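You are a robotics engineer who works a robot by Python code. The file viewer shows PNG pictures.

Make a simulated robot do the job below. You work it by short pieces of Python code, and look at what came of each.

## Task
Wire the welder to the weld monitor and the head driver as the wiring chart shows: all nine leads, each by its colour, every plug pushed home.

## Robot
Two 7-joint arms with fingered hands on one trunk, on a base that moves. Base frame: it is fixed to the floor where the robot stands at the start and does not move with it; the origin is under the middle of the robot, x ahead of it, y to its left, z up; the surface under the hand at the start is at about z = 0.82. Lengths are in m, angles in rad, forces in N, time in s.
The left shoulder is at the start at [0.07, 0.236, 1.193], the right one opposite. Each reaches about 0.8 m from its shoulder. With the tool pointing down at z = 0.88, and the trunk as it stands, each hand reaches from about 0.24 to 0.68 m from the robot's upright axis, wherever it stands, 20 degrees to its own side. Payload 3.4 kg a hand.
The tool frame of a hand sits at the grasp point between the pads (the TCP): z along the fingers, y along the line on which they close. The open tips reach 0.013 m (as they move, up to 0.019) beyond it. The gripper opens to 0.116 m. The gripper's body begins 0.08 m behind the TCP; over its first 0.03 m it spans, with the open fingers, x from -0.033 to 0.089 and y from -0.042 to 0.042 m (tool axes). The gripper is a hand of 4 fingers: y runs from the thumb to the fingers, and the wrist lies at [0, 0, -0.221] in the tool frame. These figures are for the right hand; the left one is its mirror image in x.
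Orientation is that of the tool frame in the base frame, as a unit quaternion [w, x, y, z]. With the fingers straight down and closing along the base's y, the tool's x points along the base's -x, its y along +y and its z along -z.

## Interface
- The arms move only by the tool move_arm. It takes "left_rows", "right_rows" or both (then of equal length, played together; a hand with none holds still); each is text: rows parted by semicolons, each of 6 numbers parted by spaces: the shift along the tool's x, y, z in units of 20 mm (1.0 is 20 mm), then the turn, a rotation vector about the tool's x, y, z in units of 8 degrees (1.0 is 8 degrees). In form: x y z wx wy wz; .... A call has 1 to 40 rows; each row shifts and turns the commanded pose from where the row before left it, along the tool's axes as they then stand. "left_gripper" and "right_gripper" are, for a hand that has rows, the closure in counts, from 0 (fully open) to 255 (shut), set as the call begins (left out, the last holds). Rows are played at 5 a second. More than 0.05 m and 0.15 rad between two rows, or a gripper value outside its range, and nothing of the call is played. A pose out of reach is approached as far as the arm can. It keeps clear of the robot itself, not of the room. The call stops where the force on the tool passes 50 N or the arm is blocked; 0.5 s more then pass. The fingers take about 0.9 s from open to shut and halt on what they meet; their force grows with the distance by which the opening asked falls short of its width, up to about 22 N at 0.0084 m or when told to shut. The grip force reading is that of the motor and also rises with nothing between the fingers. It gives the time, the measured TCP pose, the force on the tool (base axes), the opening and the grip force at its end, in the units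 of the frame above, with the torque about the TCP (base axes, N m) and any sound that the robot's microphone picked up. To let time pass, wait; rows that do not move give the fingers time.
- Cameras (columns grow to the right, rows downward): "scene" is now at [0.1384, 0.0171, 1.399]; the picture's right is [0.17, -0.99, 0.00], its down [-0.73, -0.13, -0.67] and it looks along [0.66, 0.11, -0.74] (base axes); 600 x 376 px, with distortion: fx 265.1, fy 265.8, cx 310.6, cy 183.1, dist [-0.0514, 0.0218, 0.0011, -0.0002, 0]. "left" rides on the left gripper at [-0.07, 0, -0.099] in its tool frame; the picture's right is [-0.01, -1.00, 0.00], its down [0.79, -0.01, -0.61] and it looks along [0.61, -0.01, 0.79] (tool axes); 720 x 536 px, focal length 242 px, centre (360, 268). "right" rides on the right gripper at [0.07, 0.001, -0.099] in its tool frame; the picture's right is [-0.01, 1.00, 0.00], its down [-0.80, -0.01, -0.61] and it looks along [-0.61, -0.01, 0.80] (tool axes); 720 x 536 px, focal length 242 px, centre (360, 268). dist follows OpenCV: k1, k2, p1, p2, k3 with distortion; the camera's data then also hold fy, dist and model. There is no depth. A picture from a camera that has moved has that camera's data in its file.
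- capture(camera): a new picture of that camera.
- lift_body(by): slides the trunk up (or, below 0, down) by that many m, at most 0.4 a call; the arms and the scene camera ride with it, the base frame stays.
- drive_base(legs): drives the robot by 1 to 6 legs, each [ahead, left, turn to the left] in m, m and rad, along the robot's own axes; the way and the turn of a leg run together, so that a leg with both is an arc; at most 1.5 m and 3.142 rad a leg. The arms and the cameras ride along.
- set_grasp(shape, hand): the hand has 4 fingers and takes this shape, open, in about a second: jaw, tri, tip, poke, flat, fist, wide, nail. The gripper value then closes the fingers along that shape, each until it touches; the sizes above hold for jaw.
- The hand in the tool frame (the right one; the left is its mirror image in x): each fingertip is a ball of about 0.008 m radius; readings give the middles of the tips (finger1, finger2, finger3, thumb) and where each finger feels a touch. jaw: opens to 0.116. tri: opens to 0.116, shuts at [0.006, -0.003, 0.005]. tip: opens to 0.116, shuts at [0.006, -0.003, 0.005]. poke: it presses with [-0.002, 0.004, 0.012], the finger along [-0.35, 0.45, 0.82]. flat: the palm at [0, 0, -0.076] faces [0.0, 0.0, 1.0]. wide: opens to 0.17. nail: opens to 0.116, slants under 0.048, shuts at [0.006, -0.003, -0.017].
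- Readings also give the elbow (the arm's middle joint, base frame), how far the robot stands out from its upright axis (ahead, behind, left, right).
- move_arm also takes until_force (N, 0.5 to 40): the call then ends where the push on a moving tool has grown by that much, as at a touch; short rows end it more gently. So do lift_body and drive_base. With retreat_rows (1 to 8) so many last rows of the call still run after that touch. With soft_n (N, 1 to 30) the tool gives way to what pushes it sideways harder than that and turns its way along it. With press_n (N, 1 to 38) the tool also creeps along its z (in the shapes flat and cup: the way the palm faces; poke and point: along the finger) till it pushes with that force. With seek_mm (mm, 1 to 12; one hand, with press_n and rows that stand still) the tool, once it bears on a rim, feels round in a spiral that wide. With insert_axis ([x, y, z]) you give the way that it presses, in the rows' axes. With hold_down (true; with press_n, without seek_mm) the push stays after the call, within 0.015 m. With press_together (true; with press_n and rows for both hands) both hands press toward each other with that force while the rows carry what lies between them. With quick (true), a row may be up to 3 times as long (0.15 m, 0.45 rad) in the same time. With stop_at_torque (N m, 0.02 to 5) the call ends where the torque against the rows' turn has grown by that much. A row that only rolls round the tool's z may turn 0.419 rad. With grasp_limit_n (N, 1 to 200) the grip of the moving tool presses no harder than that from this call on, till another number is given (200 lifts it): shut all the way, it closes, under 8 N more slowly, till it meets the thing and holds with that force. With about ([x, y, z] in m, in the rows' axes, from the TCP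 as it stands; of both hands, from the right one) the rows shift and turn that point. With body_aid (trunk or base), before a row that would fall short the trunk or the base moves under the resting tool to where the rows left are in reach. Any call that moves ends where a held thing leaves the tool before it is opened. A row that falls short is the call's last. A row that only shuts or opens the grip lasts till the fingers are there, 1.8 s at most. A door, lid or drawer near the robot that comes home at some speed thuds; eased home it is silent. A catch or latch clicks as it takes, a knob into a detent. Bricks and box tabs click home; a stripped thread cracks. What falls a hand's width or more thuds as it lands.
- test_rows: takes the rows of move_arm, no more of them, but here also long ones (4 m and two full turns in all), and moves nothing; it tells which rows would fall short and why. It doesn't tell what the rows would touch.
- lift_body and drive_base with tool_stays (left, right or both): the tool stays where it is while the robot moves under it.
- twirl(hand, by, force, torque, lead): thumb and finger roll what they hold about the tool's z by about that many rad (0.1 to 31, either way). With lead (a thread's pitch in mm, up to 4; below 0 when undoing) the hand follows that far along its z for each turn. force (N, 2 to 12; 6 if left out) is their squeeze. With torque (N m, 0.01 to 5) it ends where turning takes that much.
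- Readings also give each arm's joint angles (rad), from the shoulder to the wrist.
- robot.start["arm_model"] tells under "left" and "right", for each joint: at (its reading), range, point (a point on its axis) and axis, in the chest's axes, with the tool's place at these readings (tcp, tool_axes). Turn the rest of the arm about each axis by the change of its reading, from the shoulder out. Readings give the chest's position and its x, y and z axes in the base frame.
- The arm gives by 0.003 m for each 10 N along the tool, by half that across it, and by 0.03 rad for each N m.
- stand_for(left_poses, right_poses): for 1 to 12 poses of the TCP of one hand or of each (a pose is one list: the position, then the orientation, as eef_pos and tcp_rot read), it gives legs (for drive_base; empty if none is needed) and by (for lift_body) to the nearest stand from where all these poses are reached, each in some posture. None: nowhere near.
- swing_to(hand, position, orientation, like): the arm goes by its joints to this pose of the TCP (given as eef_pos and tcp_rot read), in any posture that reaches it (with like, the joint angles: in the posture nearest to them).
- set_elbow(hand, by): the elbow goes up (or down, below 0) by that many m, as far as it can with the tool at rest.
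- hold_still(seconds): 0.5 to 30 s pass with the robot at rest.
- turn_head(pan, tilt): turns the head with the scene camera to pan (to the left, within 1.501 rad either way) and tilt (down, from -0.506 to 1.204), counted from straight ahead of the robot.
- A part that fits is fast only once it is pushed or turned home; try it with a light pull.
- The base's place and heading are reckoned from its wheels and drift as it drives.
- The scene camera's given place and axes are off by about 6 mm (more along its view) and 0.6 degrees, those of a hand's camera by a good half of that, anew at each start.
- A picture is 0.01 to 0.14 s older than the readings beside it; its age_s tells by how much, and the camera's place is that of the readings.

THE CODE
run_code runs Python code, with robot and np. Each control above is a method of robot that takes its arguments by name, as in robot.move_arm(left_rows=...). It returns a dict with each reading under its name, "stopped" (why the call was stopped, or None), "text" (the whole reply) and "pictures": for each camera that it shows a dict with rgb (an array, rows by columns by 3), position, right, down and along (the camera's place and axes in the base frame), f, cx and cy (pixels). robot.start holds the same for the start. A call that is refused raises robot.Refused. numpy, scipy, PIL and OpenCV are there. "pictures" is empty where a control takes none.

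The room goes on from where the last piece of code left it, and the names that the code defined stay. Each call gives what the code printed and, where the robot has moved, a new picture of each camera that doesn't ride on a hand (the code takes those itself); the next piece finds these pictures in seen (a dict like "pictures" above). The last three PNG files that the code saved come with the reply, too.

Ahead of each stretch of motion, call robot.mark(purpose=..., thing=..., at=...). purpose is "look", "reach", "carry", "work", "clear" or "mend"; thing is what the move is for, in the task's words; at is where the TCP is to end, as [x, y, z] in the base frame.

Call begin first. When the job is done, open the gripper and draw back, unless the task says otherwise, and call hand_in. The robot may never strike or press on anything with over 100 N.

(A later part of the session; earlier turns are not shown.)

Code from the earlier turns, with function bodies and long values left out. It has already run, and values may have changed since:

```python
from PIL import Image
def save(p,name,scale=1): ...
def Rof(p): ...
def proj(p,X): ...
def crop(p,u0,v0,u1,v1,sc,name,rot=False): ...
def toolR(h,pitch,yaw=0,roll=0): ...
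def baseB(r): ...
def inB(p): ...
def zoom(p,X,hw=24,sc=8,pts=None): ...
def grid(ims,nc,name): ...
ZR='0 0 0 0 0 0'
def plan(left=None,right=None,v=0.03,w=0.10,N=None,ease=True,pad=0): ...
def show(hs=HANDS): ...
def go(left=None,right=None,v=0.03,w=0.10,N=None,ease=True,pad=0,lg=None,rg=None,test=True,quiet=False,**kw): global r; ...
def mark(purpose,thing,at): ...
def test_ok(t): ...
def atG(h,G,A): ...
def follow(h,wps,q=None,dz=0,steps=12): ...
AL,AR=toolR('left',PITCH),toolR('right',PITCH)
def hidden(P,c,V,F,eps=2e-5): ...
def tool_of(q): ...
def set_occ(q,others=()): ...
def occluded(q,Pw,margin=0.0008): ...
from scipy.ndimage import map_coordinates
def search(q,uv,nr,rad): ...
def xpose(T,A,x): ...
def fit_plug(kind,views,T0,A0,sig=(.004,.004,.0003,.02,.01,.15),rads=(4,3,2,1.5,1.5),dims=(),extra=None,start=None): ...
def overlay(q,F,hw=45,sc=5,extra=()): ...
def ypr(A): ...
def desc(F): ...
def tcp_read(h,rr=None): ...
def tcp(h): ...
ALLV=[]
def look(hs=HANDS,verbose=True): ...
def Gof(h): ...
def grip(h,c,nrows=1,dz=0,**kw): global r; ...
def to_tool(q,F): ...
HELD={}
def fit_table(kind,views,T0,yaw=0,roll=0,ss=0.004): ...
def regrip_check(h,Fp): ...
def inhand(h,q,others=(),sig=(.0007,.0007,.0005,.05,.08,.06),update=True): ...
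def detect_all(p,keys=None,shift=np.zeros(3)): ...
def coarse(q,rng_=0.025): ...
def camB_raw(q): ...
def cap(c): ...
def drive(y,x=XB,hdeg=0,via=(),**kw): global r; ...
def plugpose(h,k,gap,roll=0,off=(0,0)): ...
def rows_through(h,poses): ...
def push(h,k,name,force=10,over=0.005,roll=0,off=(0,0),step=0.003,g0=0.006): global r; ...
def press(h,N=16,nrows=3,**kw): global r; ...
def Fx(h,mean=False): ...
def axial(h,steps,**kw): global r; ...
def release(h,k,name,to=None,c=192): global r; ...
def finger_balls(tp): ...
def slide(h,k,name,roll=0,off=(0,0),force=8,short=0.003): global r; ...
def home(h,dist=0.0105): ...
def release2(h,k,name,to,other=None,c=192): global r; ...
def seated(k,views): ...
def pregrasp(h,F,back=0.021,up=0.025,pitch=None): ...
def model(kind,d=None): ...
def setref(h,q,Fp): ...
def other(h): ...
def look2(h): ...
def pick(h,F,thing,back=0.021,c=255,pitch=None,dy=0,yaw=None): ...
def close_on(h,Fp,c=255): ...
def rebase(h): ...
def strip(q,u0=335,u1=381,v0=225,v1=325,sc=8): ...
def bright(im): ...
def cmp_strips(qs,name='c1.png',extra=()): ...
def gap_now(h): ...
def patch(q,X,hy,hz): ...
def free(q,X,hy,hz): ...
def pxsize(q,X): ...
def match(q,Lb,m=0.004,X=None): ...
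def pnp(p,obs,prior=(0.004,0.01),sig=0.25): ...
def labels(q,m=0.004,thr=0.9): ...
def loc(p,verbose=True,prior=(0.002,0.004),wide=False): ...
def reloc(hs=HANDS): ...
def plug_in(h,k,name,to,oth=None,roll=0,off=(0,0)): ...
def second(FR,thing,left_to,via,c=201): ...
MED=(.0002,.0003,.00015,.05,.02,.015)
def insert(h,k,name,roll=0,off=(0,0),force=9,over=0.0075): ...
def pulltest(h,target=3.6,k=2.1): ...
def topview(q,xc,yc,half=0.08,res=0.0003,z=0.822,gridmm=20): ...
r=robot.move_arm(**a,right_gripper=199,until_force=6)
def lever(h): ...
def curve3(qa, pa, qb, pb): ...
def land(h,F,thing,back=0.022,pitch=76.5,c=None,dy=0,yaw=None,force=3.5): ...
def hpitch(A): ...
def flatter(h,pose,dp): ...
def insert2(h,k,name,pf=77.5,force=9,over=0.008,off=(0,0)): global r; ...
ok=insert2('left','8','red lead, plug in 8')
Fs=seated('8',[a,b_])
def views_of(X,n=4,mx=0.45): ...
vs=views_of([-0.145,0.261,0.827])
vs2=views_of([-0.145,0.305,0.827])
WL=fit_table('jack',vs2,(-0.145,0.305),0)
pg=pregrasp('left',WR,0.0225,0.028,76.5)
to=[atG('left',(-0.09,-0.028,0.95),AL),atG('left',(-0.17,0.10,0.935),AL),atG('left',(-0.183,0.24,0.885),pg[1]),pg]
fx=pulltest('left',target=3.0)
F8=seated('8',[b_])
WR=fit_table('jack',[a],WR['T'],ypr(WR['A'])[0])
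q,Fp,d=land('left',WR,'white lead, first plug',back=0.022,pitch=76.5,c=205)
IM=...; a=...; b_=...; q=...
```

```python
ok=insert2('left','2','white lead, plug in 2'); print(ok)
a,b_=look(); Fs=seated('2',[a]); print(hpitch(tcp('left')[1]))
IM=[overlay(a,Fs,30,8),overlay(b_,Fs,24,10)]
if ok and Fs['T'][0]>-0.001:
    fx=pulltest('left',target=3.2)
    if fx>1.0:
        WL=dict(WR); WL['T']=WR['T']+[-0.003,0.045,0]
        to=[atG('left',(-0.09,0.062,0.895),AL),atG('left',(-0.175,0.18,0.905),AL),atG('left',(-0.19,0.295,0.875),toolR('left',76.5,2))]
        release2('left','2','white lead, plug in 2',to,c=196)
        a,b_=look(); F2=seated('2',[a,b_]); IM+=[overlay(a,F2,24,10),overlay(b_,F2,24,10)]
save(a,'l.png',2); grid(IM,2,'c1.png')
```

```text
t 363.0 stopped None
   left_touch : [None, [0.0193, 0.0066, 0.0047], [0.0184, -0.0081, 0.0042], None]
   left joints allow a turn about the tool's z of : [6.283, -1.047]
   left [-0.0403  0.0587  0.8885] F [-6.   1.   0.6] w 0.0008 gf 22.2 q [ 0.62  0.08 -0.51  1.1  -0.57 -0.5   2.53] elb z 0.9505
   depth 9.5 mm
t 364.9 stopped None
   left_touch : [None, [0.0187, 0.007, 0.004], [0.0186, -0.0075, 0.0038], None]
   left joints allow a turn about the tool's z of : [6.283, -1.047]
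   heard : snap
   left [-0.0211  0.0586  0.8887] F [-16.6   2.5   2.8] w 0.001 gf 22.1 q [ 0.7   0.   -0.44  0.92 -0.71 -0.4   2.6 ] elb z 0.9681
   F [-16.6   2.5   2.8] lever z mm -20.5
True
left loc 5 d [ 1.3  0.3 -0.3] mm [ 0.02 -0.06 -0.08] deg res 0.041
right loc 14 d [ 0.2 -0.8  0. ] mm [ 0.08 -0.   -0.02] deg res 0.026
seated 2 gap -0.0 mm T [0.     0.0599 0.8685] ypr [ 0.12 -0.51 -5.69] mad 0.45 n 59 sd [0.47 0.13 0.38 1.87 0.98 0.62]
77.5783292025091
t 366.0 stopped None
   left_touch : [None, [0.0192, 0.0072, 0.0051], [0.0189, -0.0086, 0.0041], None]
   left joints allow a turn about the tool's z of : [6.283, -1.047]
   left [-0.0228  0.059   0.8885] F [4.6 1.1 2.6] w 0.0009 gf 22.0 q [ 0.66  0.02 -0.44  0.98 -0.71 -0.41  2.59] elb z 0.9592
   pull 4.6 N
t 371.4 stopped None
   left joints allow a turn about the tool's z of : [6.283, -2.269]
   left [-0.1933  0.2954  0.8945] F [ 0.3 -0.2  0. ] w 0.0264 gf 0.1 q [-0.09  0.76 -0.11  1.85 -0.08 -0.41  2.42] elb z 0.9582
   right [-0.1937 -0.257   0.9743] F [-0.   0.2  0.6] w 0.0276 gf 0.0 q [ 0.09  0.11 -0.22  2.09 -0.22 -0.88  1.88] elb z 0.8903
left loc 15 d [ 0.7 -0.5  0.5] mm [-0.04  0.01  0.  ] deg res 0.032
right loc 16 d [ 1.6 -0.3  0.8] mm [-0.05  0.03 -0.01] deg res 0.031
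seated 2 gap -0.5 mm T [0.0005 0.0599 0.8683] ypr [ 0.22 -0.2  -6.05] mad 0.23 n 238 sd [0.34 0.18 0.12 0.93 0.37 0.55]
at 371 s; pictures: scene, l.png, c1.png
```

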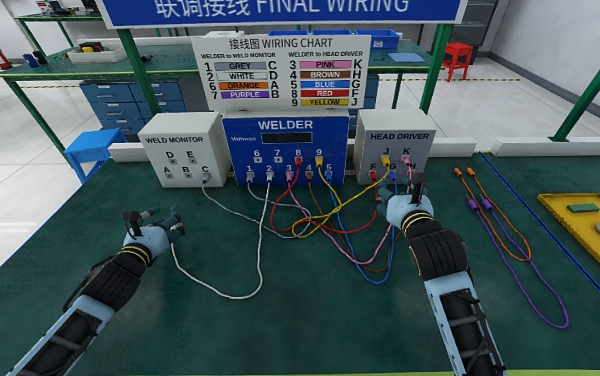

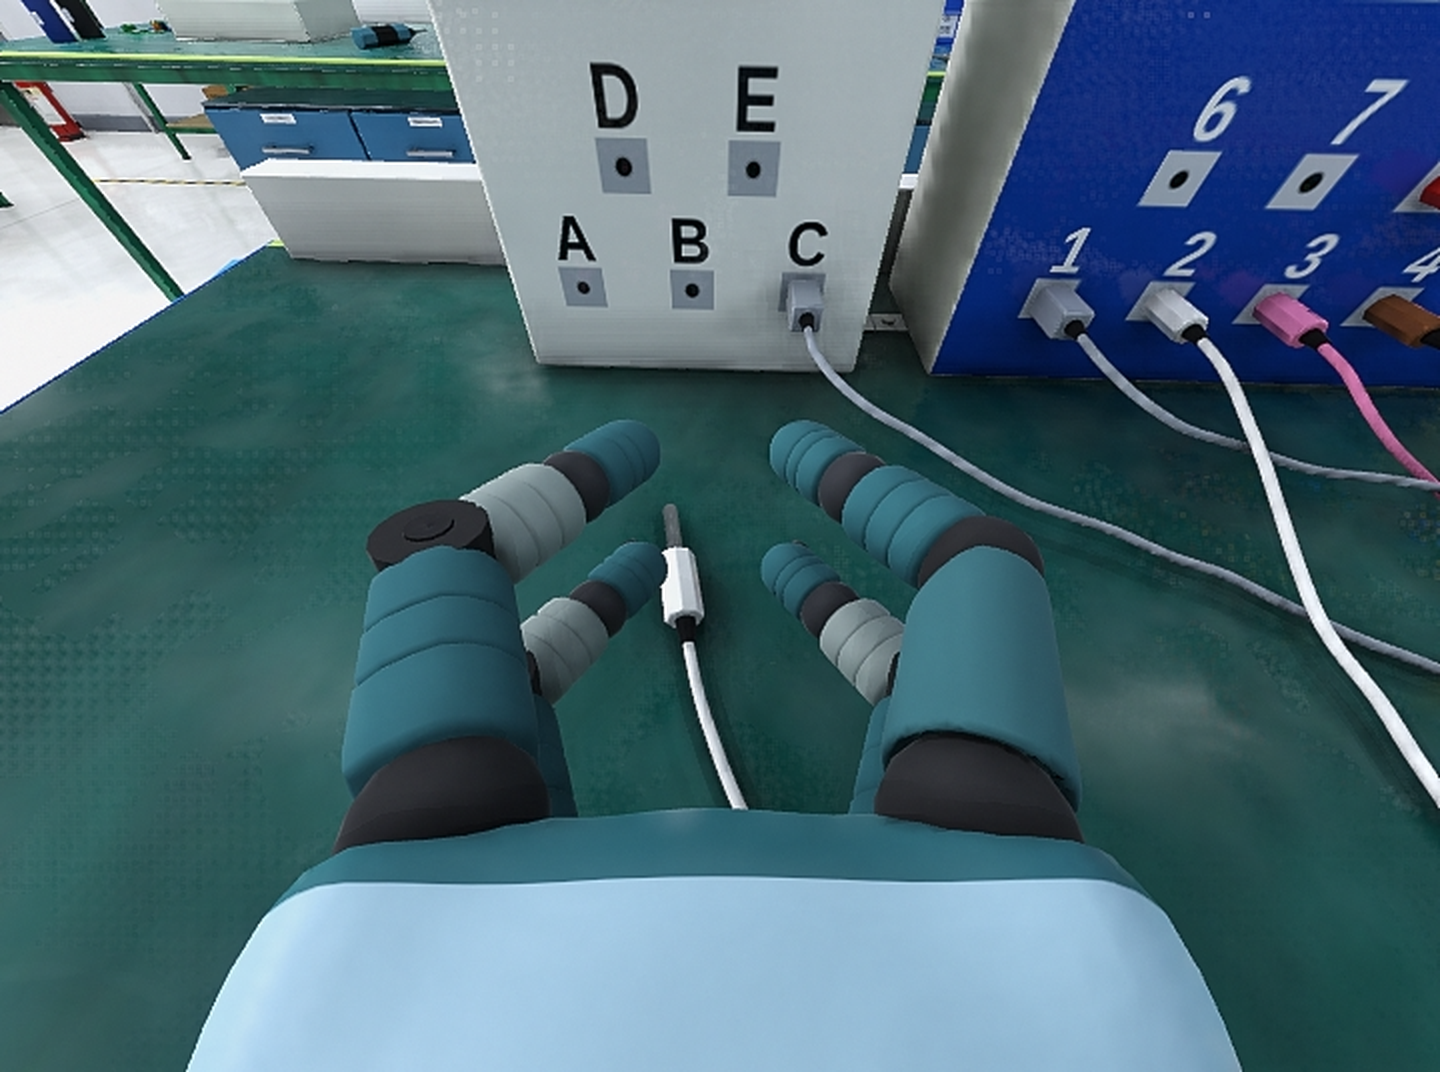

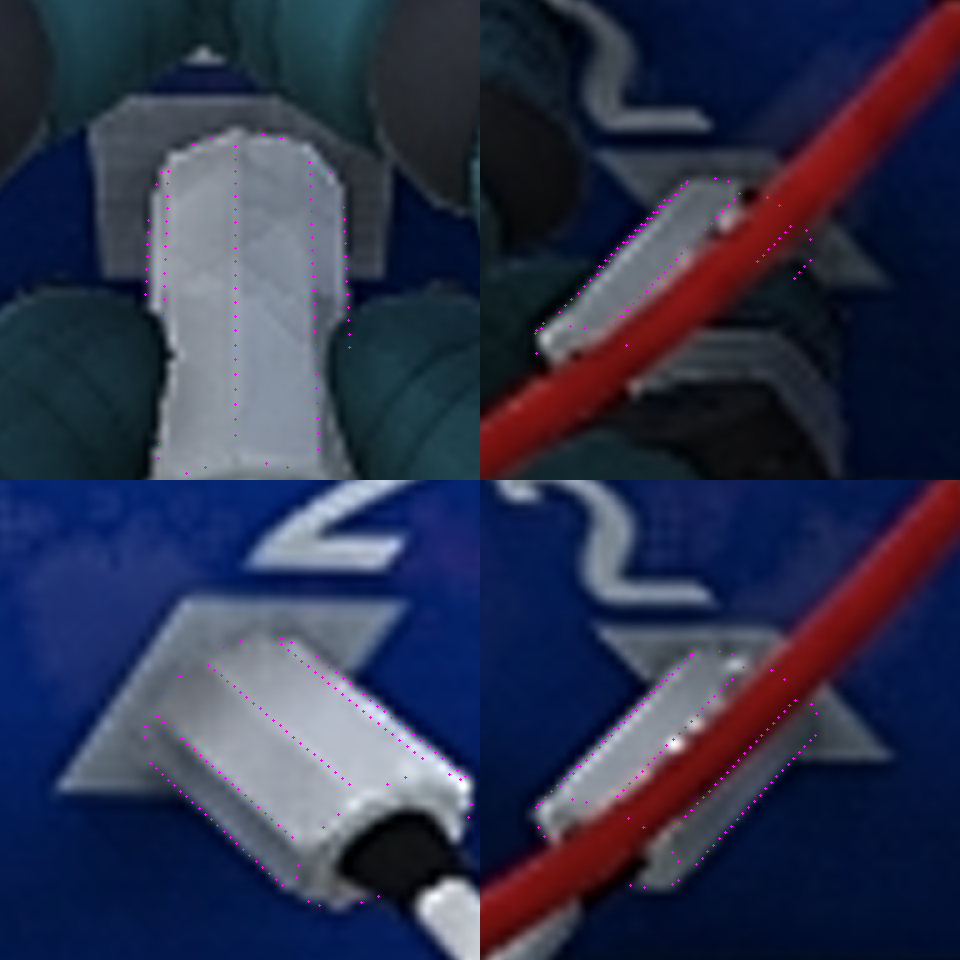

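```python
WL=fit_table('jack',[a],(-0.153,0.312),10); print(desc(WL))
assert WL['mad']<0.35
pg=pregrasp('left',WL,0.02,0.02,76.5)
yaw=ypr(WL['A'])[0]; A=toolR('left',76.5,yaw); G=WL['T']-WL['A'][:,0]*0.022; G[2]=0.8268
Gs=np.array([-0.165,0.465,0.8268]); As=toolR('left',76.5,22)
follow('left',[atG('left',G,A),atG('left',Gs,As)])
mark("reach","white lead, second plug",atG('left',G,A)[0])
go([atG('left',G+[-0.002,0,0.02],A),atG('left',G,A)],v=0.009,w=0.06,until_force=3.5)
q,o=look2('left'); Fp=fit_table('jack',[q],WL['T'],yaw); d=Fp['A'].T@(Gof('left')-Fp['T']); print(d*1000,desc(Fp))
if abs(d[0]+0.022)<0.004 and abs(d[1])<0.004 and d[2]<0.002:
    q,o,Fq=close_on('left',Fp); G0=Gof('left'); dz=G0[2]-0.8268
    mark("carry","white lead, second plug, aside until A and B are filled",atG('left',Gs,As)[0])
    go([atG('left',G0+[0,0.004,0.014],A),atG('left',Gs+[0,-0.006,0.014],As),atG('left',Gs+[0,0,dz+0.0008],As)],v=0.016)
    a,b_=look(); print(Gof('left'))
save(a,'l.png',2)
```

```text
T [-0.1519  0.3131  0.8267] ypr [10.96 -0.01 -0.99] mad 0.15 n 145 sd [0.27 0.06 0.2  0.85 0.22 0.2 ]
left [ 0.01  0.46 -0.08  1.62 -0.35 -0.39  2.41] 0.0 elbow [-0.689  0.285  0.915] wrist [-0.385  0.268  0.898]
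left [ 0.15  0.59  0.03  1.3  -0.28 -0.27  2.46] 0.0 elbow [-0.659  0.317  0.94 ] wrist [-0.365  0.384  0.898]
t 374.5 stopped None
   left_touch : [None, [0.0264, 0.0209, 0.0059], [0.0255, -0.0204, 0.0054], None]
   left joints allow a turn about the tool's z of : [6.283, -2.094]
   left [-0.1751  0.3098  0.8468] F [0.4 0.2 0.9] w 0.0264 gf 0.1 q [-0.    0.46 -0.07  1.66 -0.35 -0.41  2.4 ] elb z 0.9156
[-22.3045   0.6859   0.0697] T [-0.1519  0.3129  0.8267] ypr [11.05 -0.05 -1.55] mad 0.19 n 169 sd [0.27 0.05 0.19 0.7  0.21 0.16]
t 376.4 stopped None
   left_mean force : [0.25, -0.04, 0.67]
   left_touch : [None, [0.0192, 0.008, 0.0044], [0.0185, -0.0076, 0.0041], None]
   right_mean force : [0.02, 0.08, 0.03]
   left joints allow a turn about the tool's z of : [6.283, -2.094]
   left [-0.1744  0.31    0.8461] F [-0.4 -0.4  0.6] w 0.0023 gf 22.4 q [-0.    0.46 -0.07  1.66 -0.35 -0.41  2.4 ] elb z 0.9145
   tips [[-0.0189, 0.0064, 0.0045], [0.0197, 0.011, 0.0043], [0.0194, -0.0118, 0.004], [-0.0188, -0.0035, 0.0026]]
ref T [-0.1522  0.3151  0.8265] ypr [12.3   0.08 -7.95] mad 0.16 n 97 sd [0.36 0.09 0.29 1.22 0.61 0.46]
in tool [14.1796  1.3957 25.9688]
t 379.5 stopped None
   left_touch : [None, [0.0194, 0.0074, 0.0034], [0.0184, -0.0073, 0.0042], None]
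   left joints allow a turn about the tool's z of : [6.283, -4.014]
   left [-0.1664  0.4659  0.8466] F [-0.3  0.1  0.7] w 0.0023 gf 21.7 q [ 0.12  0.6   0.04  1.34 -0.27 -0.29  2.46] elb z 0.938
left loc 3 d [ 1.6  0.1 -0.2] mm [ 0.07  0.05 -0.  ] deg res 0.029
right loc 16 d [ 1.6 -0.2  0.7] mm [-0.05  0.03 -0.01] deg res 0.035
[-0.165   0.466   0.8265]
at 379 s; pictures: scene, l.png
```

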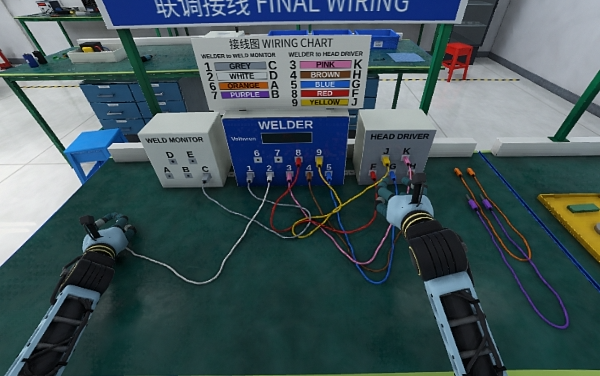

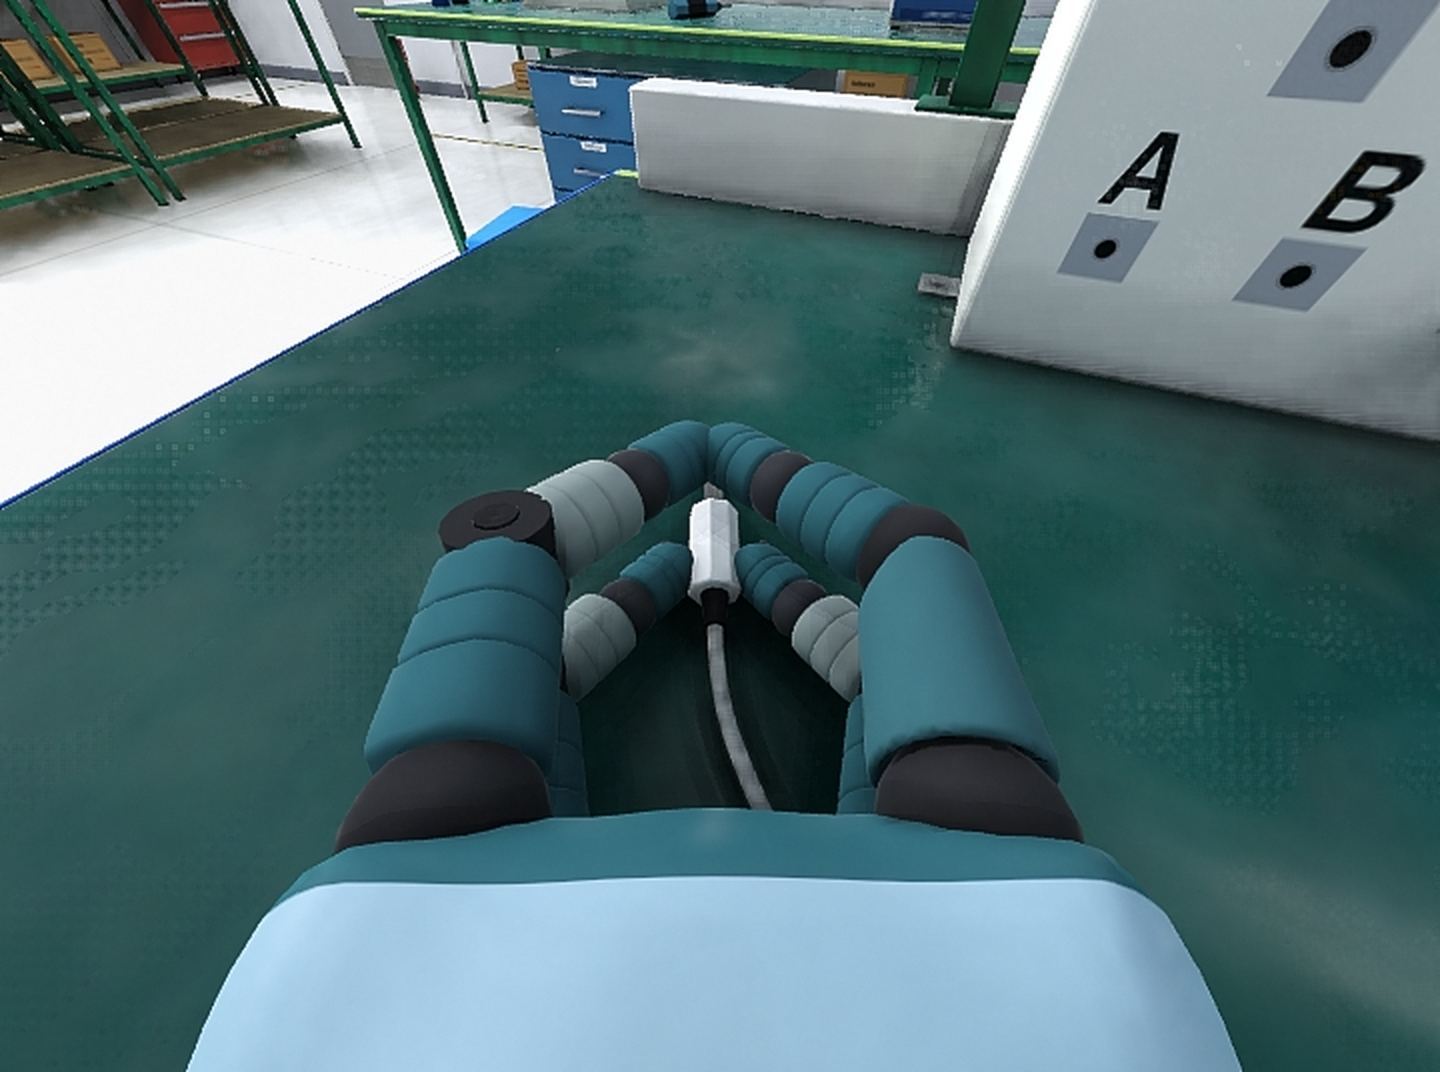

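```python
sc=cap('scene'); scB=inB(sc)
im1=topview(b_,-0.08,-0.58,0.17,0.0004)
im2=topview(scB,-0.2,-0.60,0.30,0.0004*0.30/0.17)
Image.fromarray(np.hstack([im1,im2[:im1.shape[0],:im1.shape[1]]])).save('c2.png')
vs=views_of([-0.11,-0.54,0.827],4,0.5); print([(v['cam'],v['clock']) for v in vs])
PL=fit_table('jack',vs[:3],(-0.10,-0.538),0,ss=0.006); print(desc(PL))
vs2=views_of([-0.11,-0.585,0.827],4,0.55); PR=fit_table('jack',vs2[:3],(-0.10,-0.583),0,ss=0.006); print(desc(PR))
vs3=views_of([0.03,-0.565,0.827],4,0.55); OL=fit_table('dc',vs3[:3],(0.04,-0.565),0,ss=0.006); print(desc(OL))
vs4=views_of([0.03,-0.61,0.827],4,0.6); OR=fit_table('dc',vs4[:3],(0.04,-0.61),0,ss=0.006); print(desc(OR))
grid([overlay(vs[0],PL,40,6),overlay(vs2[0],PR,40,6),overlay(vs3[0],OL,40,6),overlay(vs4[0],OR,40,6)],2,'c1.png')
```

```text
[('right', 379.5), ('right', 331.9), ('left', 164.7), ('right', 148.9)]
T [-0.0952 -0.5401  0.8267] ypr [ 0.17 -0.07 -0.59] mad 0.17 n 390 sd [0.35 0.18 0.17 0.62 0.22 0.29]
T [-0.0964 -0.5848  0.8267] ypr [ 5.28 -0.   -0.72] mad 0.49 n 336 sd [0.36 0.27 0.19 0.93 0.23 0.42]
T [ 0.0369 -0.5677  0.8267] ypr [ 7.69 -0.02  0.16] mad 0.66 n 184 sd [0.29 0.34 0.2  1.05 0.23 0.85]
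T [ 0.0375 -0.615   0.8267] ypr [ 1.63 -0.06  1.52] mad 0.49 n 188 sd [0.33 0.37 0.2  1.01 0.23 0.8 ]
at 379 s; pictures: c2.png, c1.png
```

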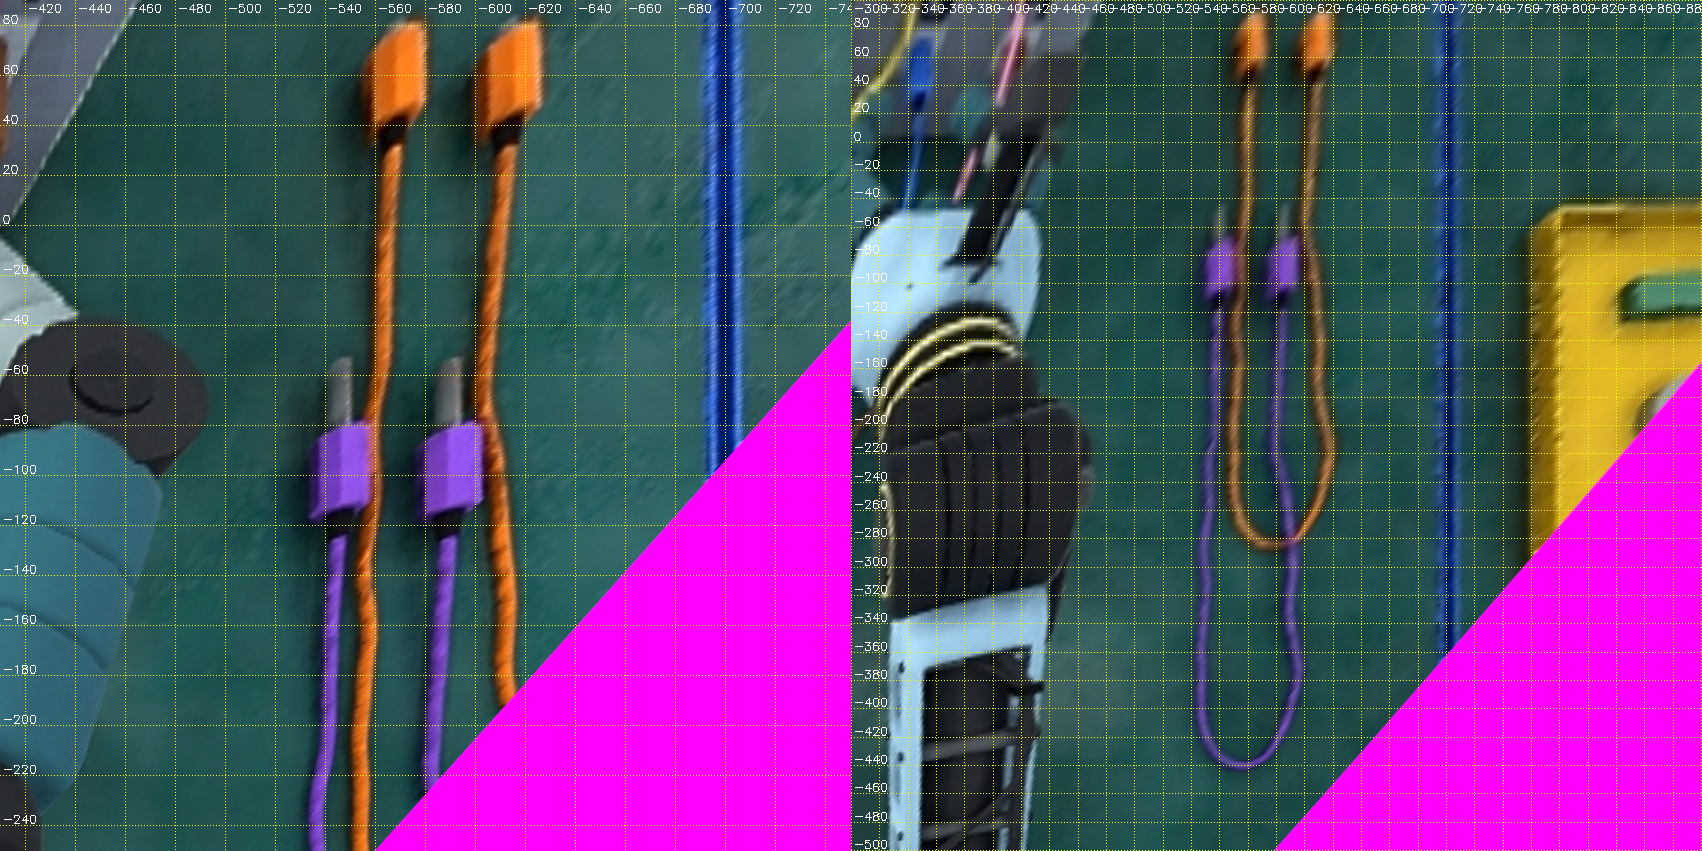

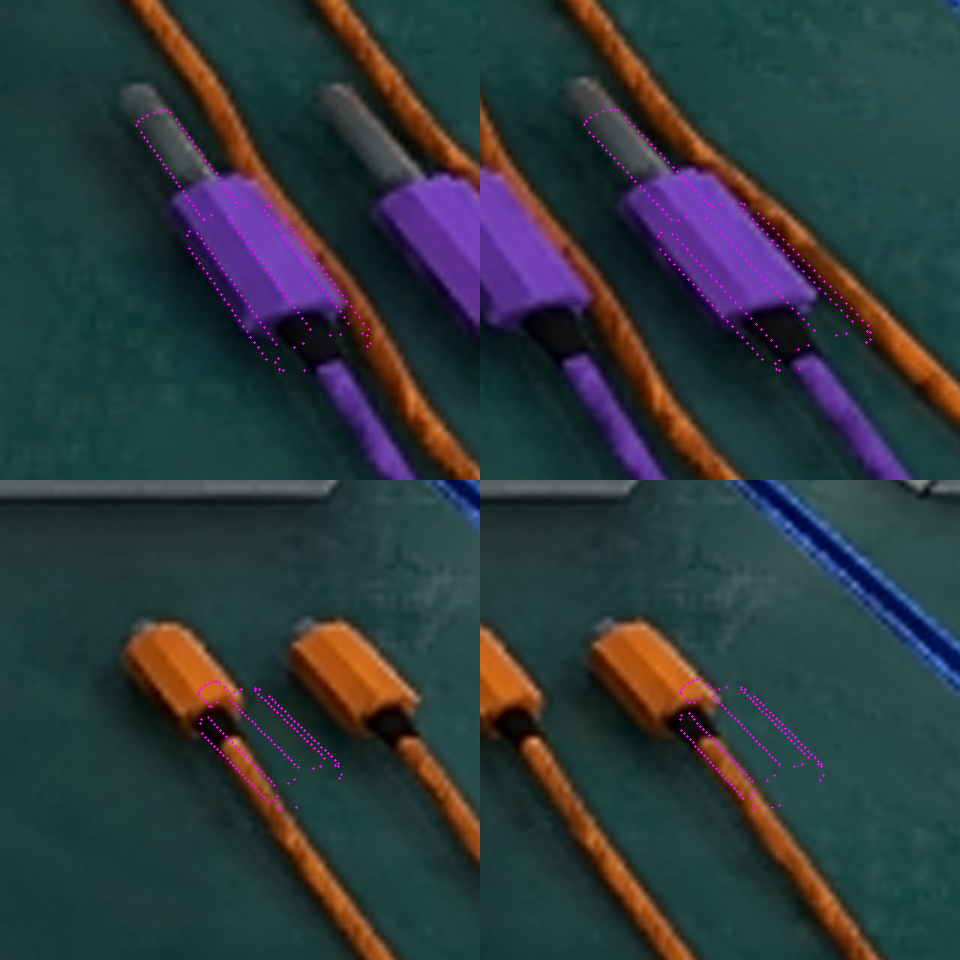

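```python
PL=fit_table('jack',vs[:2],(-0.087,-0.541),0,ss=0.006); print(desc(PL))
PR=fit_table('jack',vs2[:2],(-0.087,-0.585),0,ss=0.006); print(desc(PR))
OL=fit_table('dc',vs3[:2],(0.065,-0.561),0,ss=0.006); print(desc(OL))
OR=fit_table('dc',vs4[:2],(0.065,-0.606),0,ss=0.006); print(desc(OR))
grid([overlay(vs[0],PL,40,6),overlay(vs2[0],PR,40,6),overlay(vs3[0],OL,40,6),overlay(vs4[0],OR,40,6)],2,'c1.png')
X=np.array([-0.28,-0.59,0.824]); ims=[zoom(scB,X,24,10)[0]]
c=[]
for q in ALLV:
    uv=proj(q,X)[0]; d=X-q['position']
    if d@Rof(q)[:,2]>0 and 15<uv[0]<705 and 15<uv[1]<520: c.append((np.linalg.norm(d),q))
c.sort(key=lambda t:t[0]); print([(round(d,2),q['cam'],q['clock']) for d,q in c[:12]])
ims+=[zoom(q,X,40,6)[0] for d,q in c[:10:2]]
grid(ims,3,'c2.png')
```

```text
T [-0.088  -0.5401  0.8267] ypr [-0.07 -0.07 -0.54] mad 0.17 n 347 sd [0.21 0.23 0.19 0.75 0.22 0.34]
T [-0.0878 -0.5829  0.8267] ypr [ 0.16 -0.06 -2.39] mad 0.58 n 329 sd [0.21 0.27 0.19 0.95 0.22 0.39]
T [ 0.0638 -0.5614  0.8267] ypr [-0.14  0.05 -0.94] mad 0.25 n 265 sd [0.32 0.32 0.19 0.77 0.22 0.67]
T [ 0.0643 -0.6061  0.8267] ypr [-0.14  0.02  1.82] mad 0.12 n 281 sd [0.27 0.34 0.19 0.7  0.22 0.69]
[(np.float64(0.18), 'right', 161.1), (np.float64(0.18), 'right', 164.7), (np.float64(0.18), 'right', 162.9), (np.float64(0.29), 'right', 157.1), (np.float64(0.29), 'right', 157.1), (np.float64(0.59), 'right', 67.0), (np.float64(0.7), 'left', 67.0)]
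at 379 s; pictures: c1.png, c2.png
```

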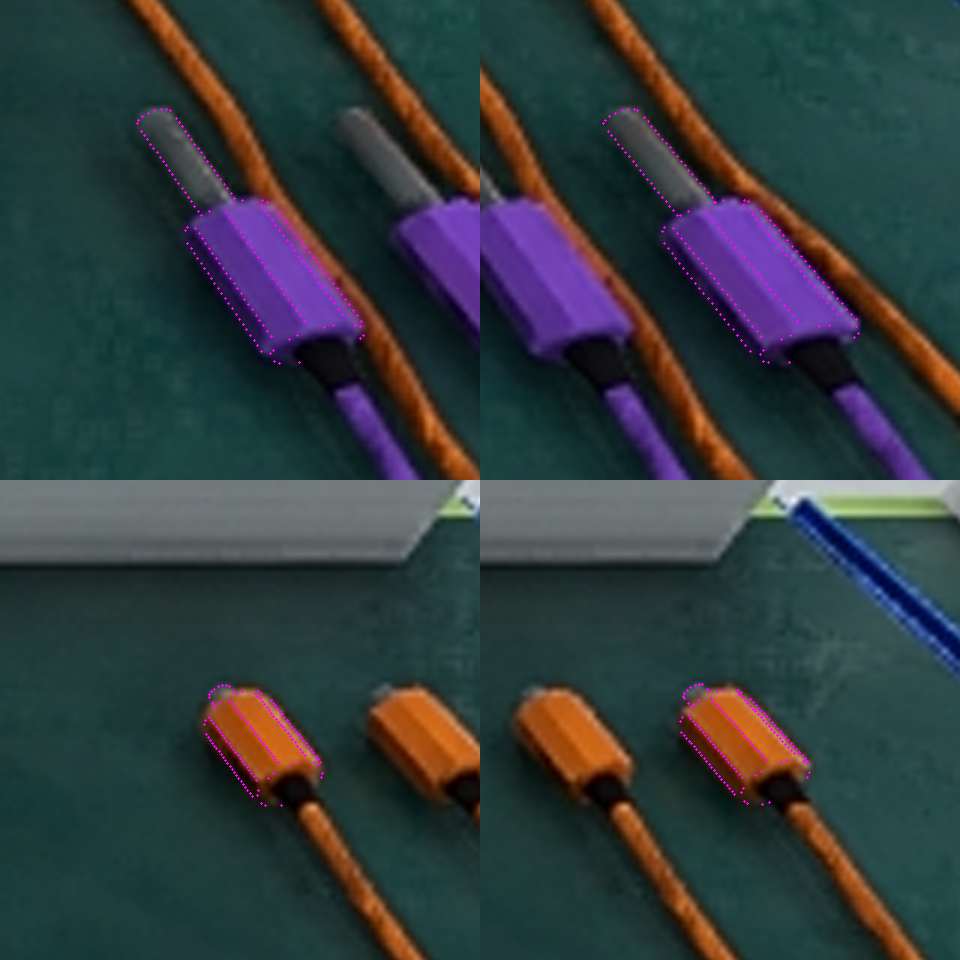

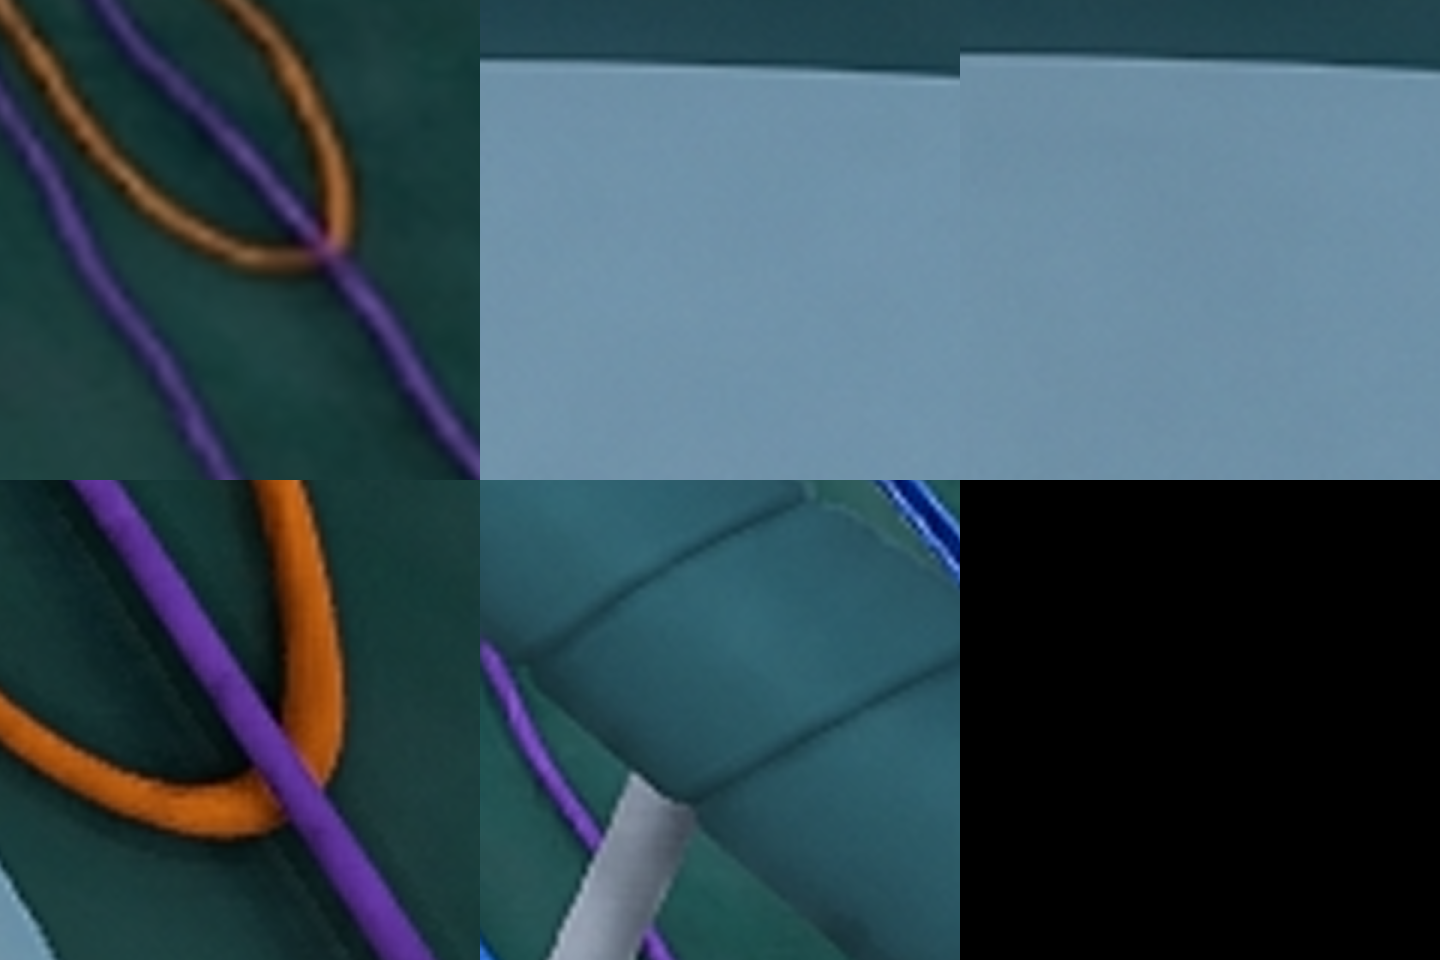

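```python
YB=-0.5625; dy=YB-baseB(r)[1]
G0=Gof('left'); A0=tcp('left')[1]
lw=[atG('left',G0+[-0.004,-0.001,0.035],A0),atG('left',(-0.2,0.33,0.935),toolR('left',73,8)),atG('left',(-0.19,-0.39-dy,0.95),toolR('left',70,0))]
rw=[atG('right',(-0.17,-0.595-dy,0.95),toolR('right',68,0))]
follow('left',lw); follow('right',rw)
a_=plan(lw,rw,v=0.028)
for k in a_: a_[k]='; '.join([ZR,ZR,a_[k]])
t=robot.test_rows(**a_); assert test_ok(t),t['text']
mark("clear","white lead, second plug",lw[-1][0])
r=robot.move_arm(**a_,left_gripper=200,right_gripper=211); show(); HELD.pop('left',None)
a,b_=look(); sc=cap('scene'); save(a,'l.png',1.5)
mark("reach","purple lead",pregrasp('right',PR)[0])
drive(YB)
reloc(['left']); show()
a,b_=look(); save(b_,'r.png',2); crop(sc,0,140,300,376,4,'c1.png')
```

```text
left [ 0.11  0.68  0.01  1.43 -0.18 -0.38  2.46] 0.0 elbow [-0.67   0.337  0.953] wrist [-0.369  0.384  0.933]
left [-0.06  0.91 -0.04  1.96  0.11 -0.65  2.42] 0.0 elbow [-0.702  0.38   0.99 ] wrist [-0.409  0.301  1.019]
left [ 0.33  0.48 -0.52  2.04 -0.15 -1.07  2.33] 0.0 elbow [-0.618  0.278  0.933] wrist [-0.396  0.101  1.045]
right [ 0.31 -0.25 -0.45  1.73 -0.59 -1.03  2.03] 0.0 elbow [-0.618 -0.227  0.919] wrist [-0.373 -0.104  1.052]
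t 385.2 stopped None
   left joints allow a turn about the tool's z of : [6.283, -1.396]
   right joints allow a turn about the tool's z of : [0.0, -6.283]
   left [-0.1899  0.102   0.9735] F [-0.1 -0.2 -0.4] w 0.0239 gf 0.1 q [ 0.33  0.5  -0.54  2.07 -0.16 -1.1   2.35] elb z 0.9349
   right [-0.1662 -0.1053  0.9704] F [ 0.6 -0.2 -0.7] w 0.0199 gf 0.2 q [ 0.37 -0.11 -0.56  1.76 -0.52 -1.11  2.15] elb z 0.9151
left loc 23 d [ 0.8 -0.1  0.9] mm [ 0.13 -0.18  0.04] deg res 0.043
right loc 18 d [1.3 0.3 0.4] mm [ 0.04 -0.01  0.09] deg res 0.049
drive None [-0.7876 -0.5534  0.6594] {}
left loc 9 d [ 1.8 -7.3  1.3] mm [ 0.03  0.02 -0.27] deg res 0.067
B shift [ 3.4236 -8.5341] -0.26 base [-0.7867 -0.5584  0.4022]
t 388.3 stopped None
   left [-0.1881 -0.3791  0.9713] F [ 0.6  0.4 -0.2] w 0.0239 gf 0.1 q [ 0.33  0.5  -0.53  2.07 -0.16 -1.1   2.35] elb z 0.9333
   right [-0.1632 -0.5866  0.9694] F [-0.5  0.3 -0.3] w 0.0199 gf 0.1 q [ 0.37 -0.12 -0.55  1.76 -0.52 -1.11  2.15] elb z 0.9188
left loc 9 d [0.  0.  1.3] mm [ 0.03  0.01 -0.01] deg res 0.067
right loc 2 d [0.5 0.3 0.2] mm [-0.02 -0.07  0.01] deg res 0.006
at 388 s; pictures: scene, l.png, r.png, c1.png
```

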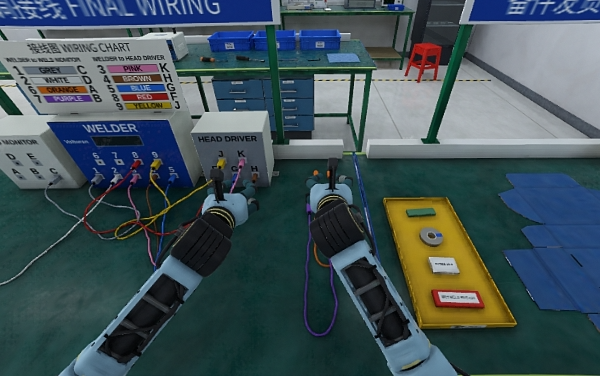

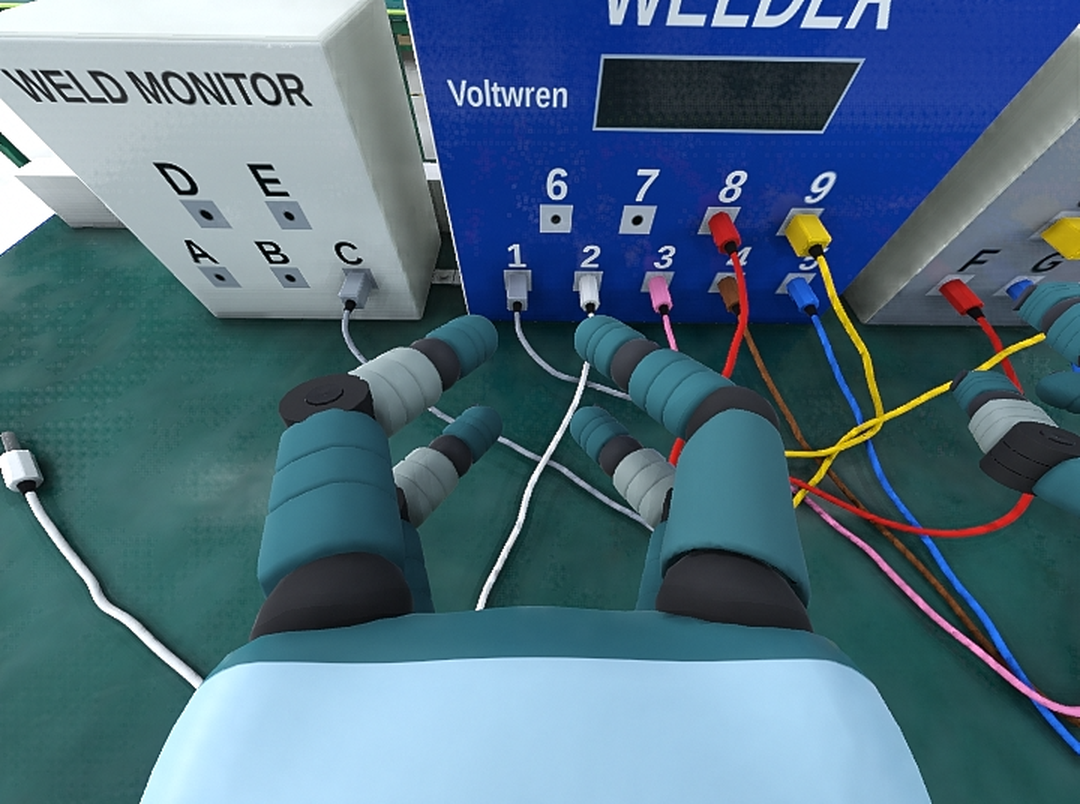

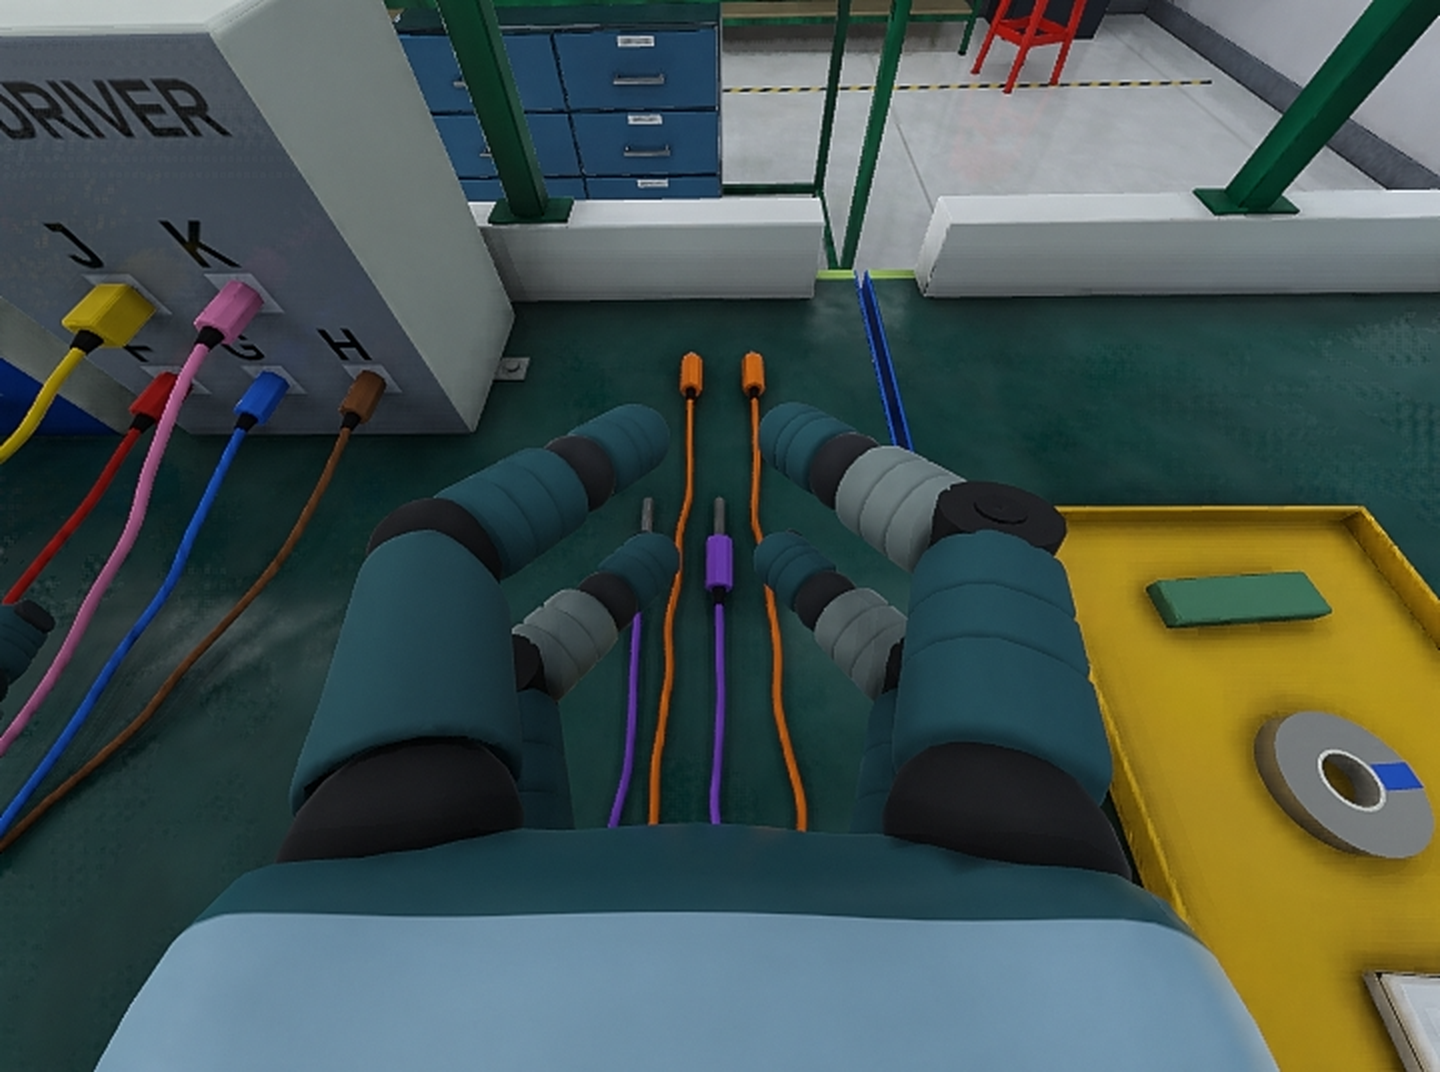

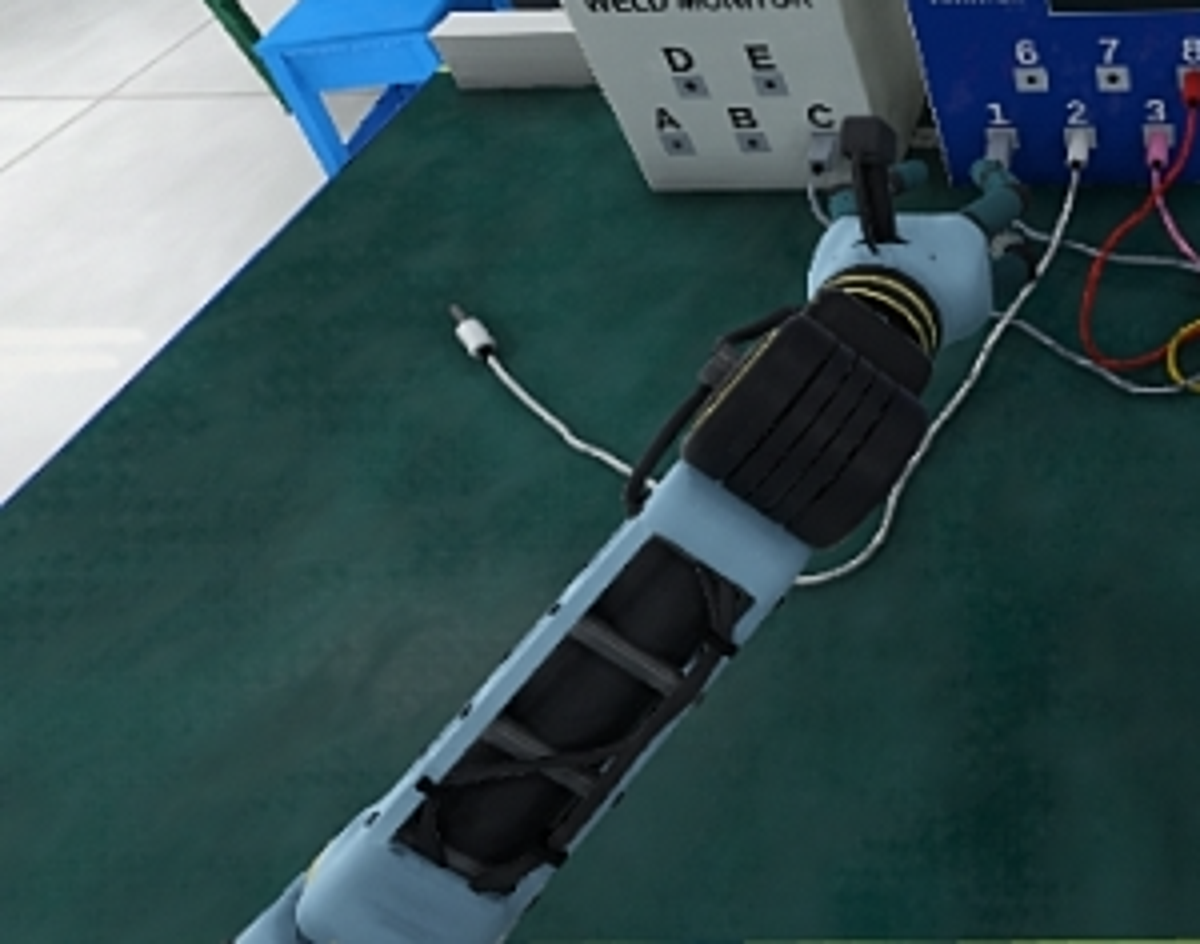

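```python
PR=fit_table('jack',[b_],(-0.088,-0.585),0); print(desc(PR))
pg=pregrasp('right',PR,0.02,0.022,66)
follow('right',[pg,atG('right',PR['T']-PR['A'][:,0]*0.022,pg[1])])
mark("reach","purple lead, first plug",pg[0])
go(right=[atG('right',(-0.122,PR['T'][1],0.885),pg[1]),pg],v=0.02)
a,b_=look()
PR=fit_table('jack',[b_],PR['T'],0); print(desc(PR))
def trace(q,col,xs,y0,y1,z=0.8222):
    out=[]
    for x in xs:
        ys=np.arange(y0,y1,0.0002); P=np.c_[np.full(len(ys),x),ys,np.full(len(ys),z)]; uv=proj(q,P)
        c=np.stack([map_coordinates(q['rgb'][...,i].astype(float),[uv[:,1],uv[:,0]],order=1) for i in range(3)],1)
        s={'orange':c[:,0]-c[:,2],'purple':np.minimum(c[:,0],c[:,2])-c[:,1]}[col]; m=s>max(20,0.4*s.max())
        idx=np.flatnonzero(m); gs=np.split(idx,np.flatnonzero(np.diff(idx)>1)+1) if len(idx) else []
        out.append((x,[round(float(ys[g].mean()),4) for g in gs if len(g)>8]))
    return out
for x,l_ in trace(b_,'orange',np.arange(-0.07,-0.17,-0.01),-0.63,-0.545): print(round(x,3),[round((y-PR['T'][1])*1000,1) for y in l_])
save(b_,'r.png',2); grid([overlay(b_,PR,60,6)],1,'c1.png')
```

```text
T [-0.088  -0.583   0.8267] ypr [ 0.02 -0.02 -0.49] mad 0.28 n 154 sd [0.3  0.09 0.2  1.1  0.22 0.32]
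right [ 0.47 -0.15 -0.51  1.27 -0.61 -0.8   2.36] 0.0 elbow [-0.573 -0.739  0.932] wrist [-0.312 -0.583  0.958]
right [ 0.48 -0.15 -0.51  1.19 -0.66 -0.74  2.43] 0.0 elbow [-0.572 -0.738  0.933] wrist [-0.309 -0.583  0.936]
t 390.1 stopped None
   right joints allow a turn about the tool's z of : [0.0, -6.283]
   right [-0.1106 -0.5832  0.8684] F [ 0.2  0.2 -0.5] w 0.0199 gf 0.0 q [ 0.45 -0.14 -0.51  1.31 -0.61 -0.81  2.35] elb z 0.9288
left loc 9 d [ 0.9 -0.9  0.3] mm [-0.   -0.08  0.06] deg res 0.074
right no landmarks
T [-0.0876 -0.5825  0.8267] ypr [ 0.15 -0.05 -0.66] mad 0.26 n 122 sd [0.21 0.05 0.19 1.04 0.22 0.17]
-0.07 [np.float64(-20.8), np.float64(22.3)]
-0.08 [np.float64(-22.6), np.float64(23.5)]
-0.09 []
-0.1 []
-0.11 []
-0.12 [np.float64(24.5)]
-0.13 [np.float64(-28.8), np.float64(26.3)]
-0.14 [np.float64(-30.1), np.float64(26.8)]
-0.15 [np.float64(-30.6), np.float64(25.6)]
-0.16 [np.float64(-30.3), np.float64(24.7)]
at 390 s; pictures: scene, r.png, c1.png
```

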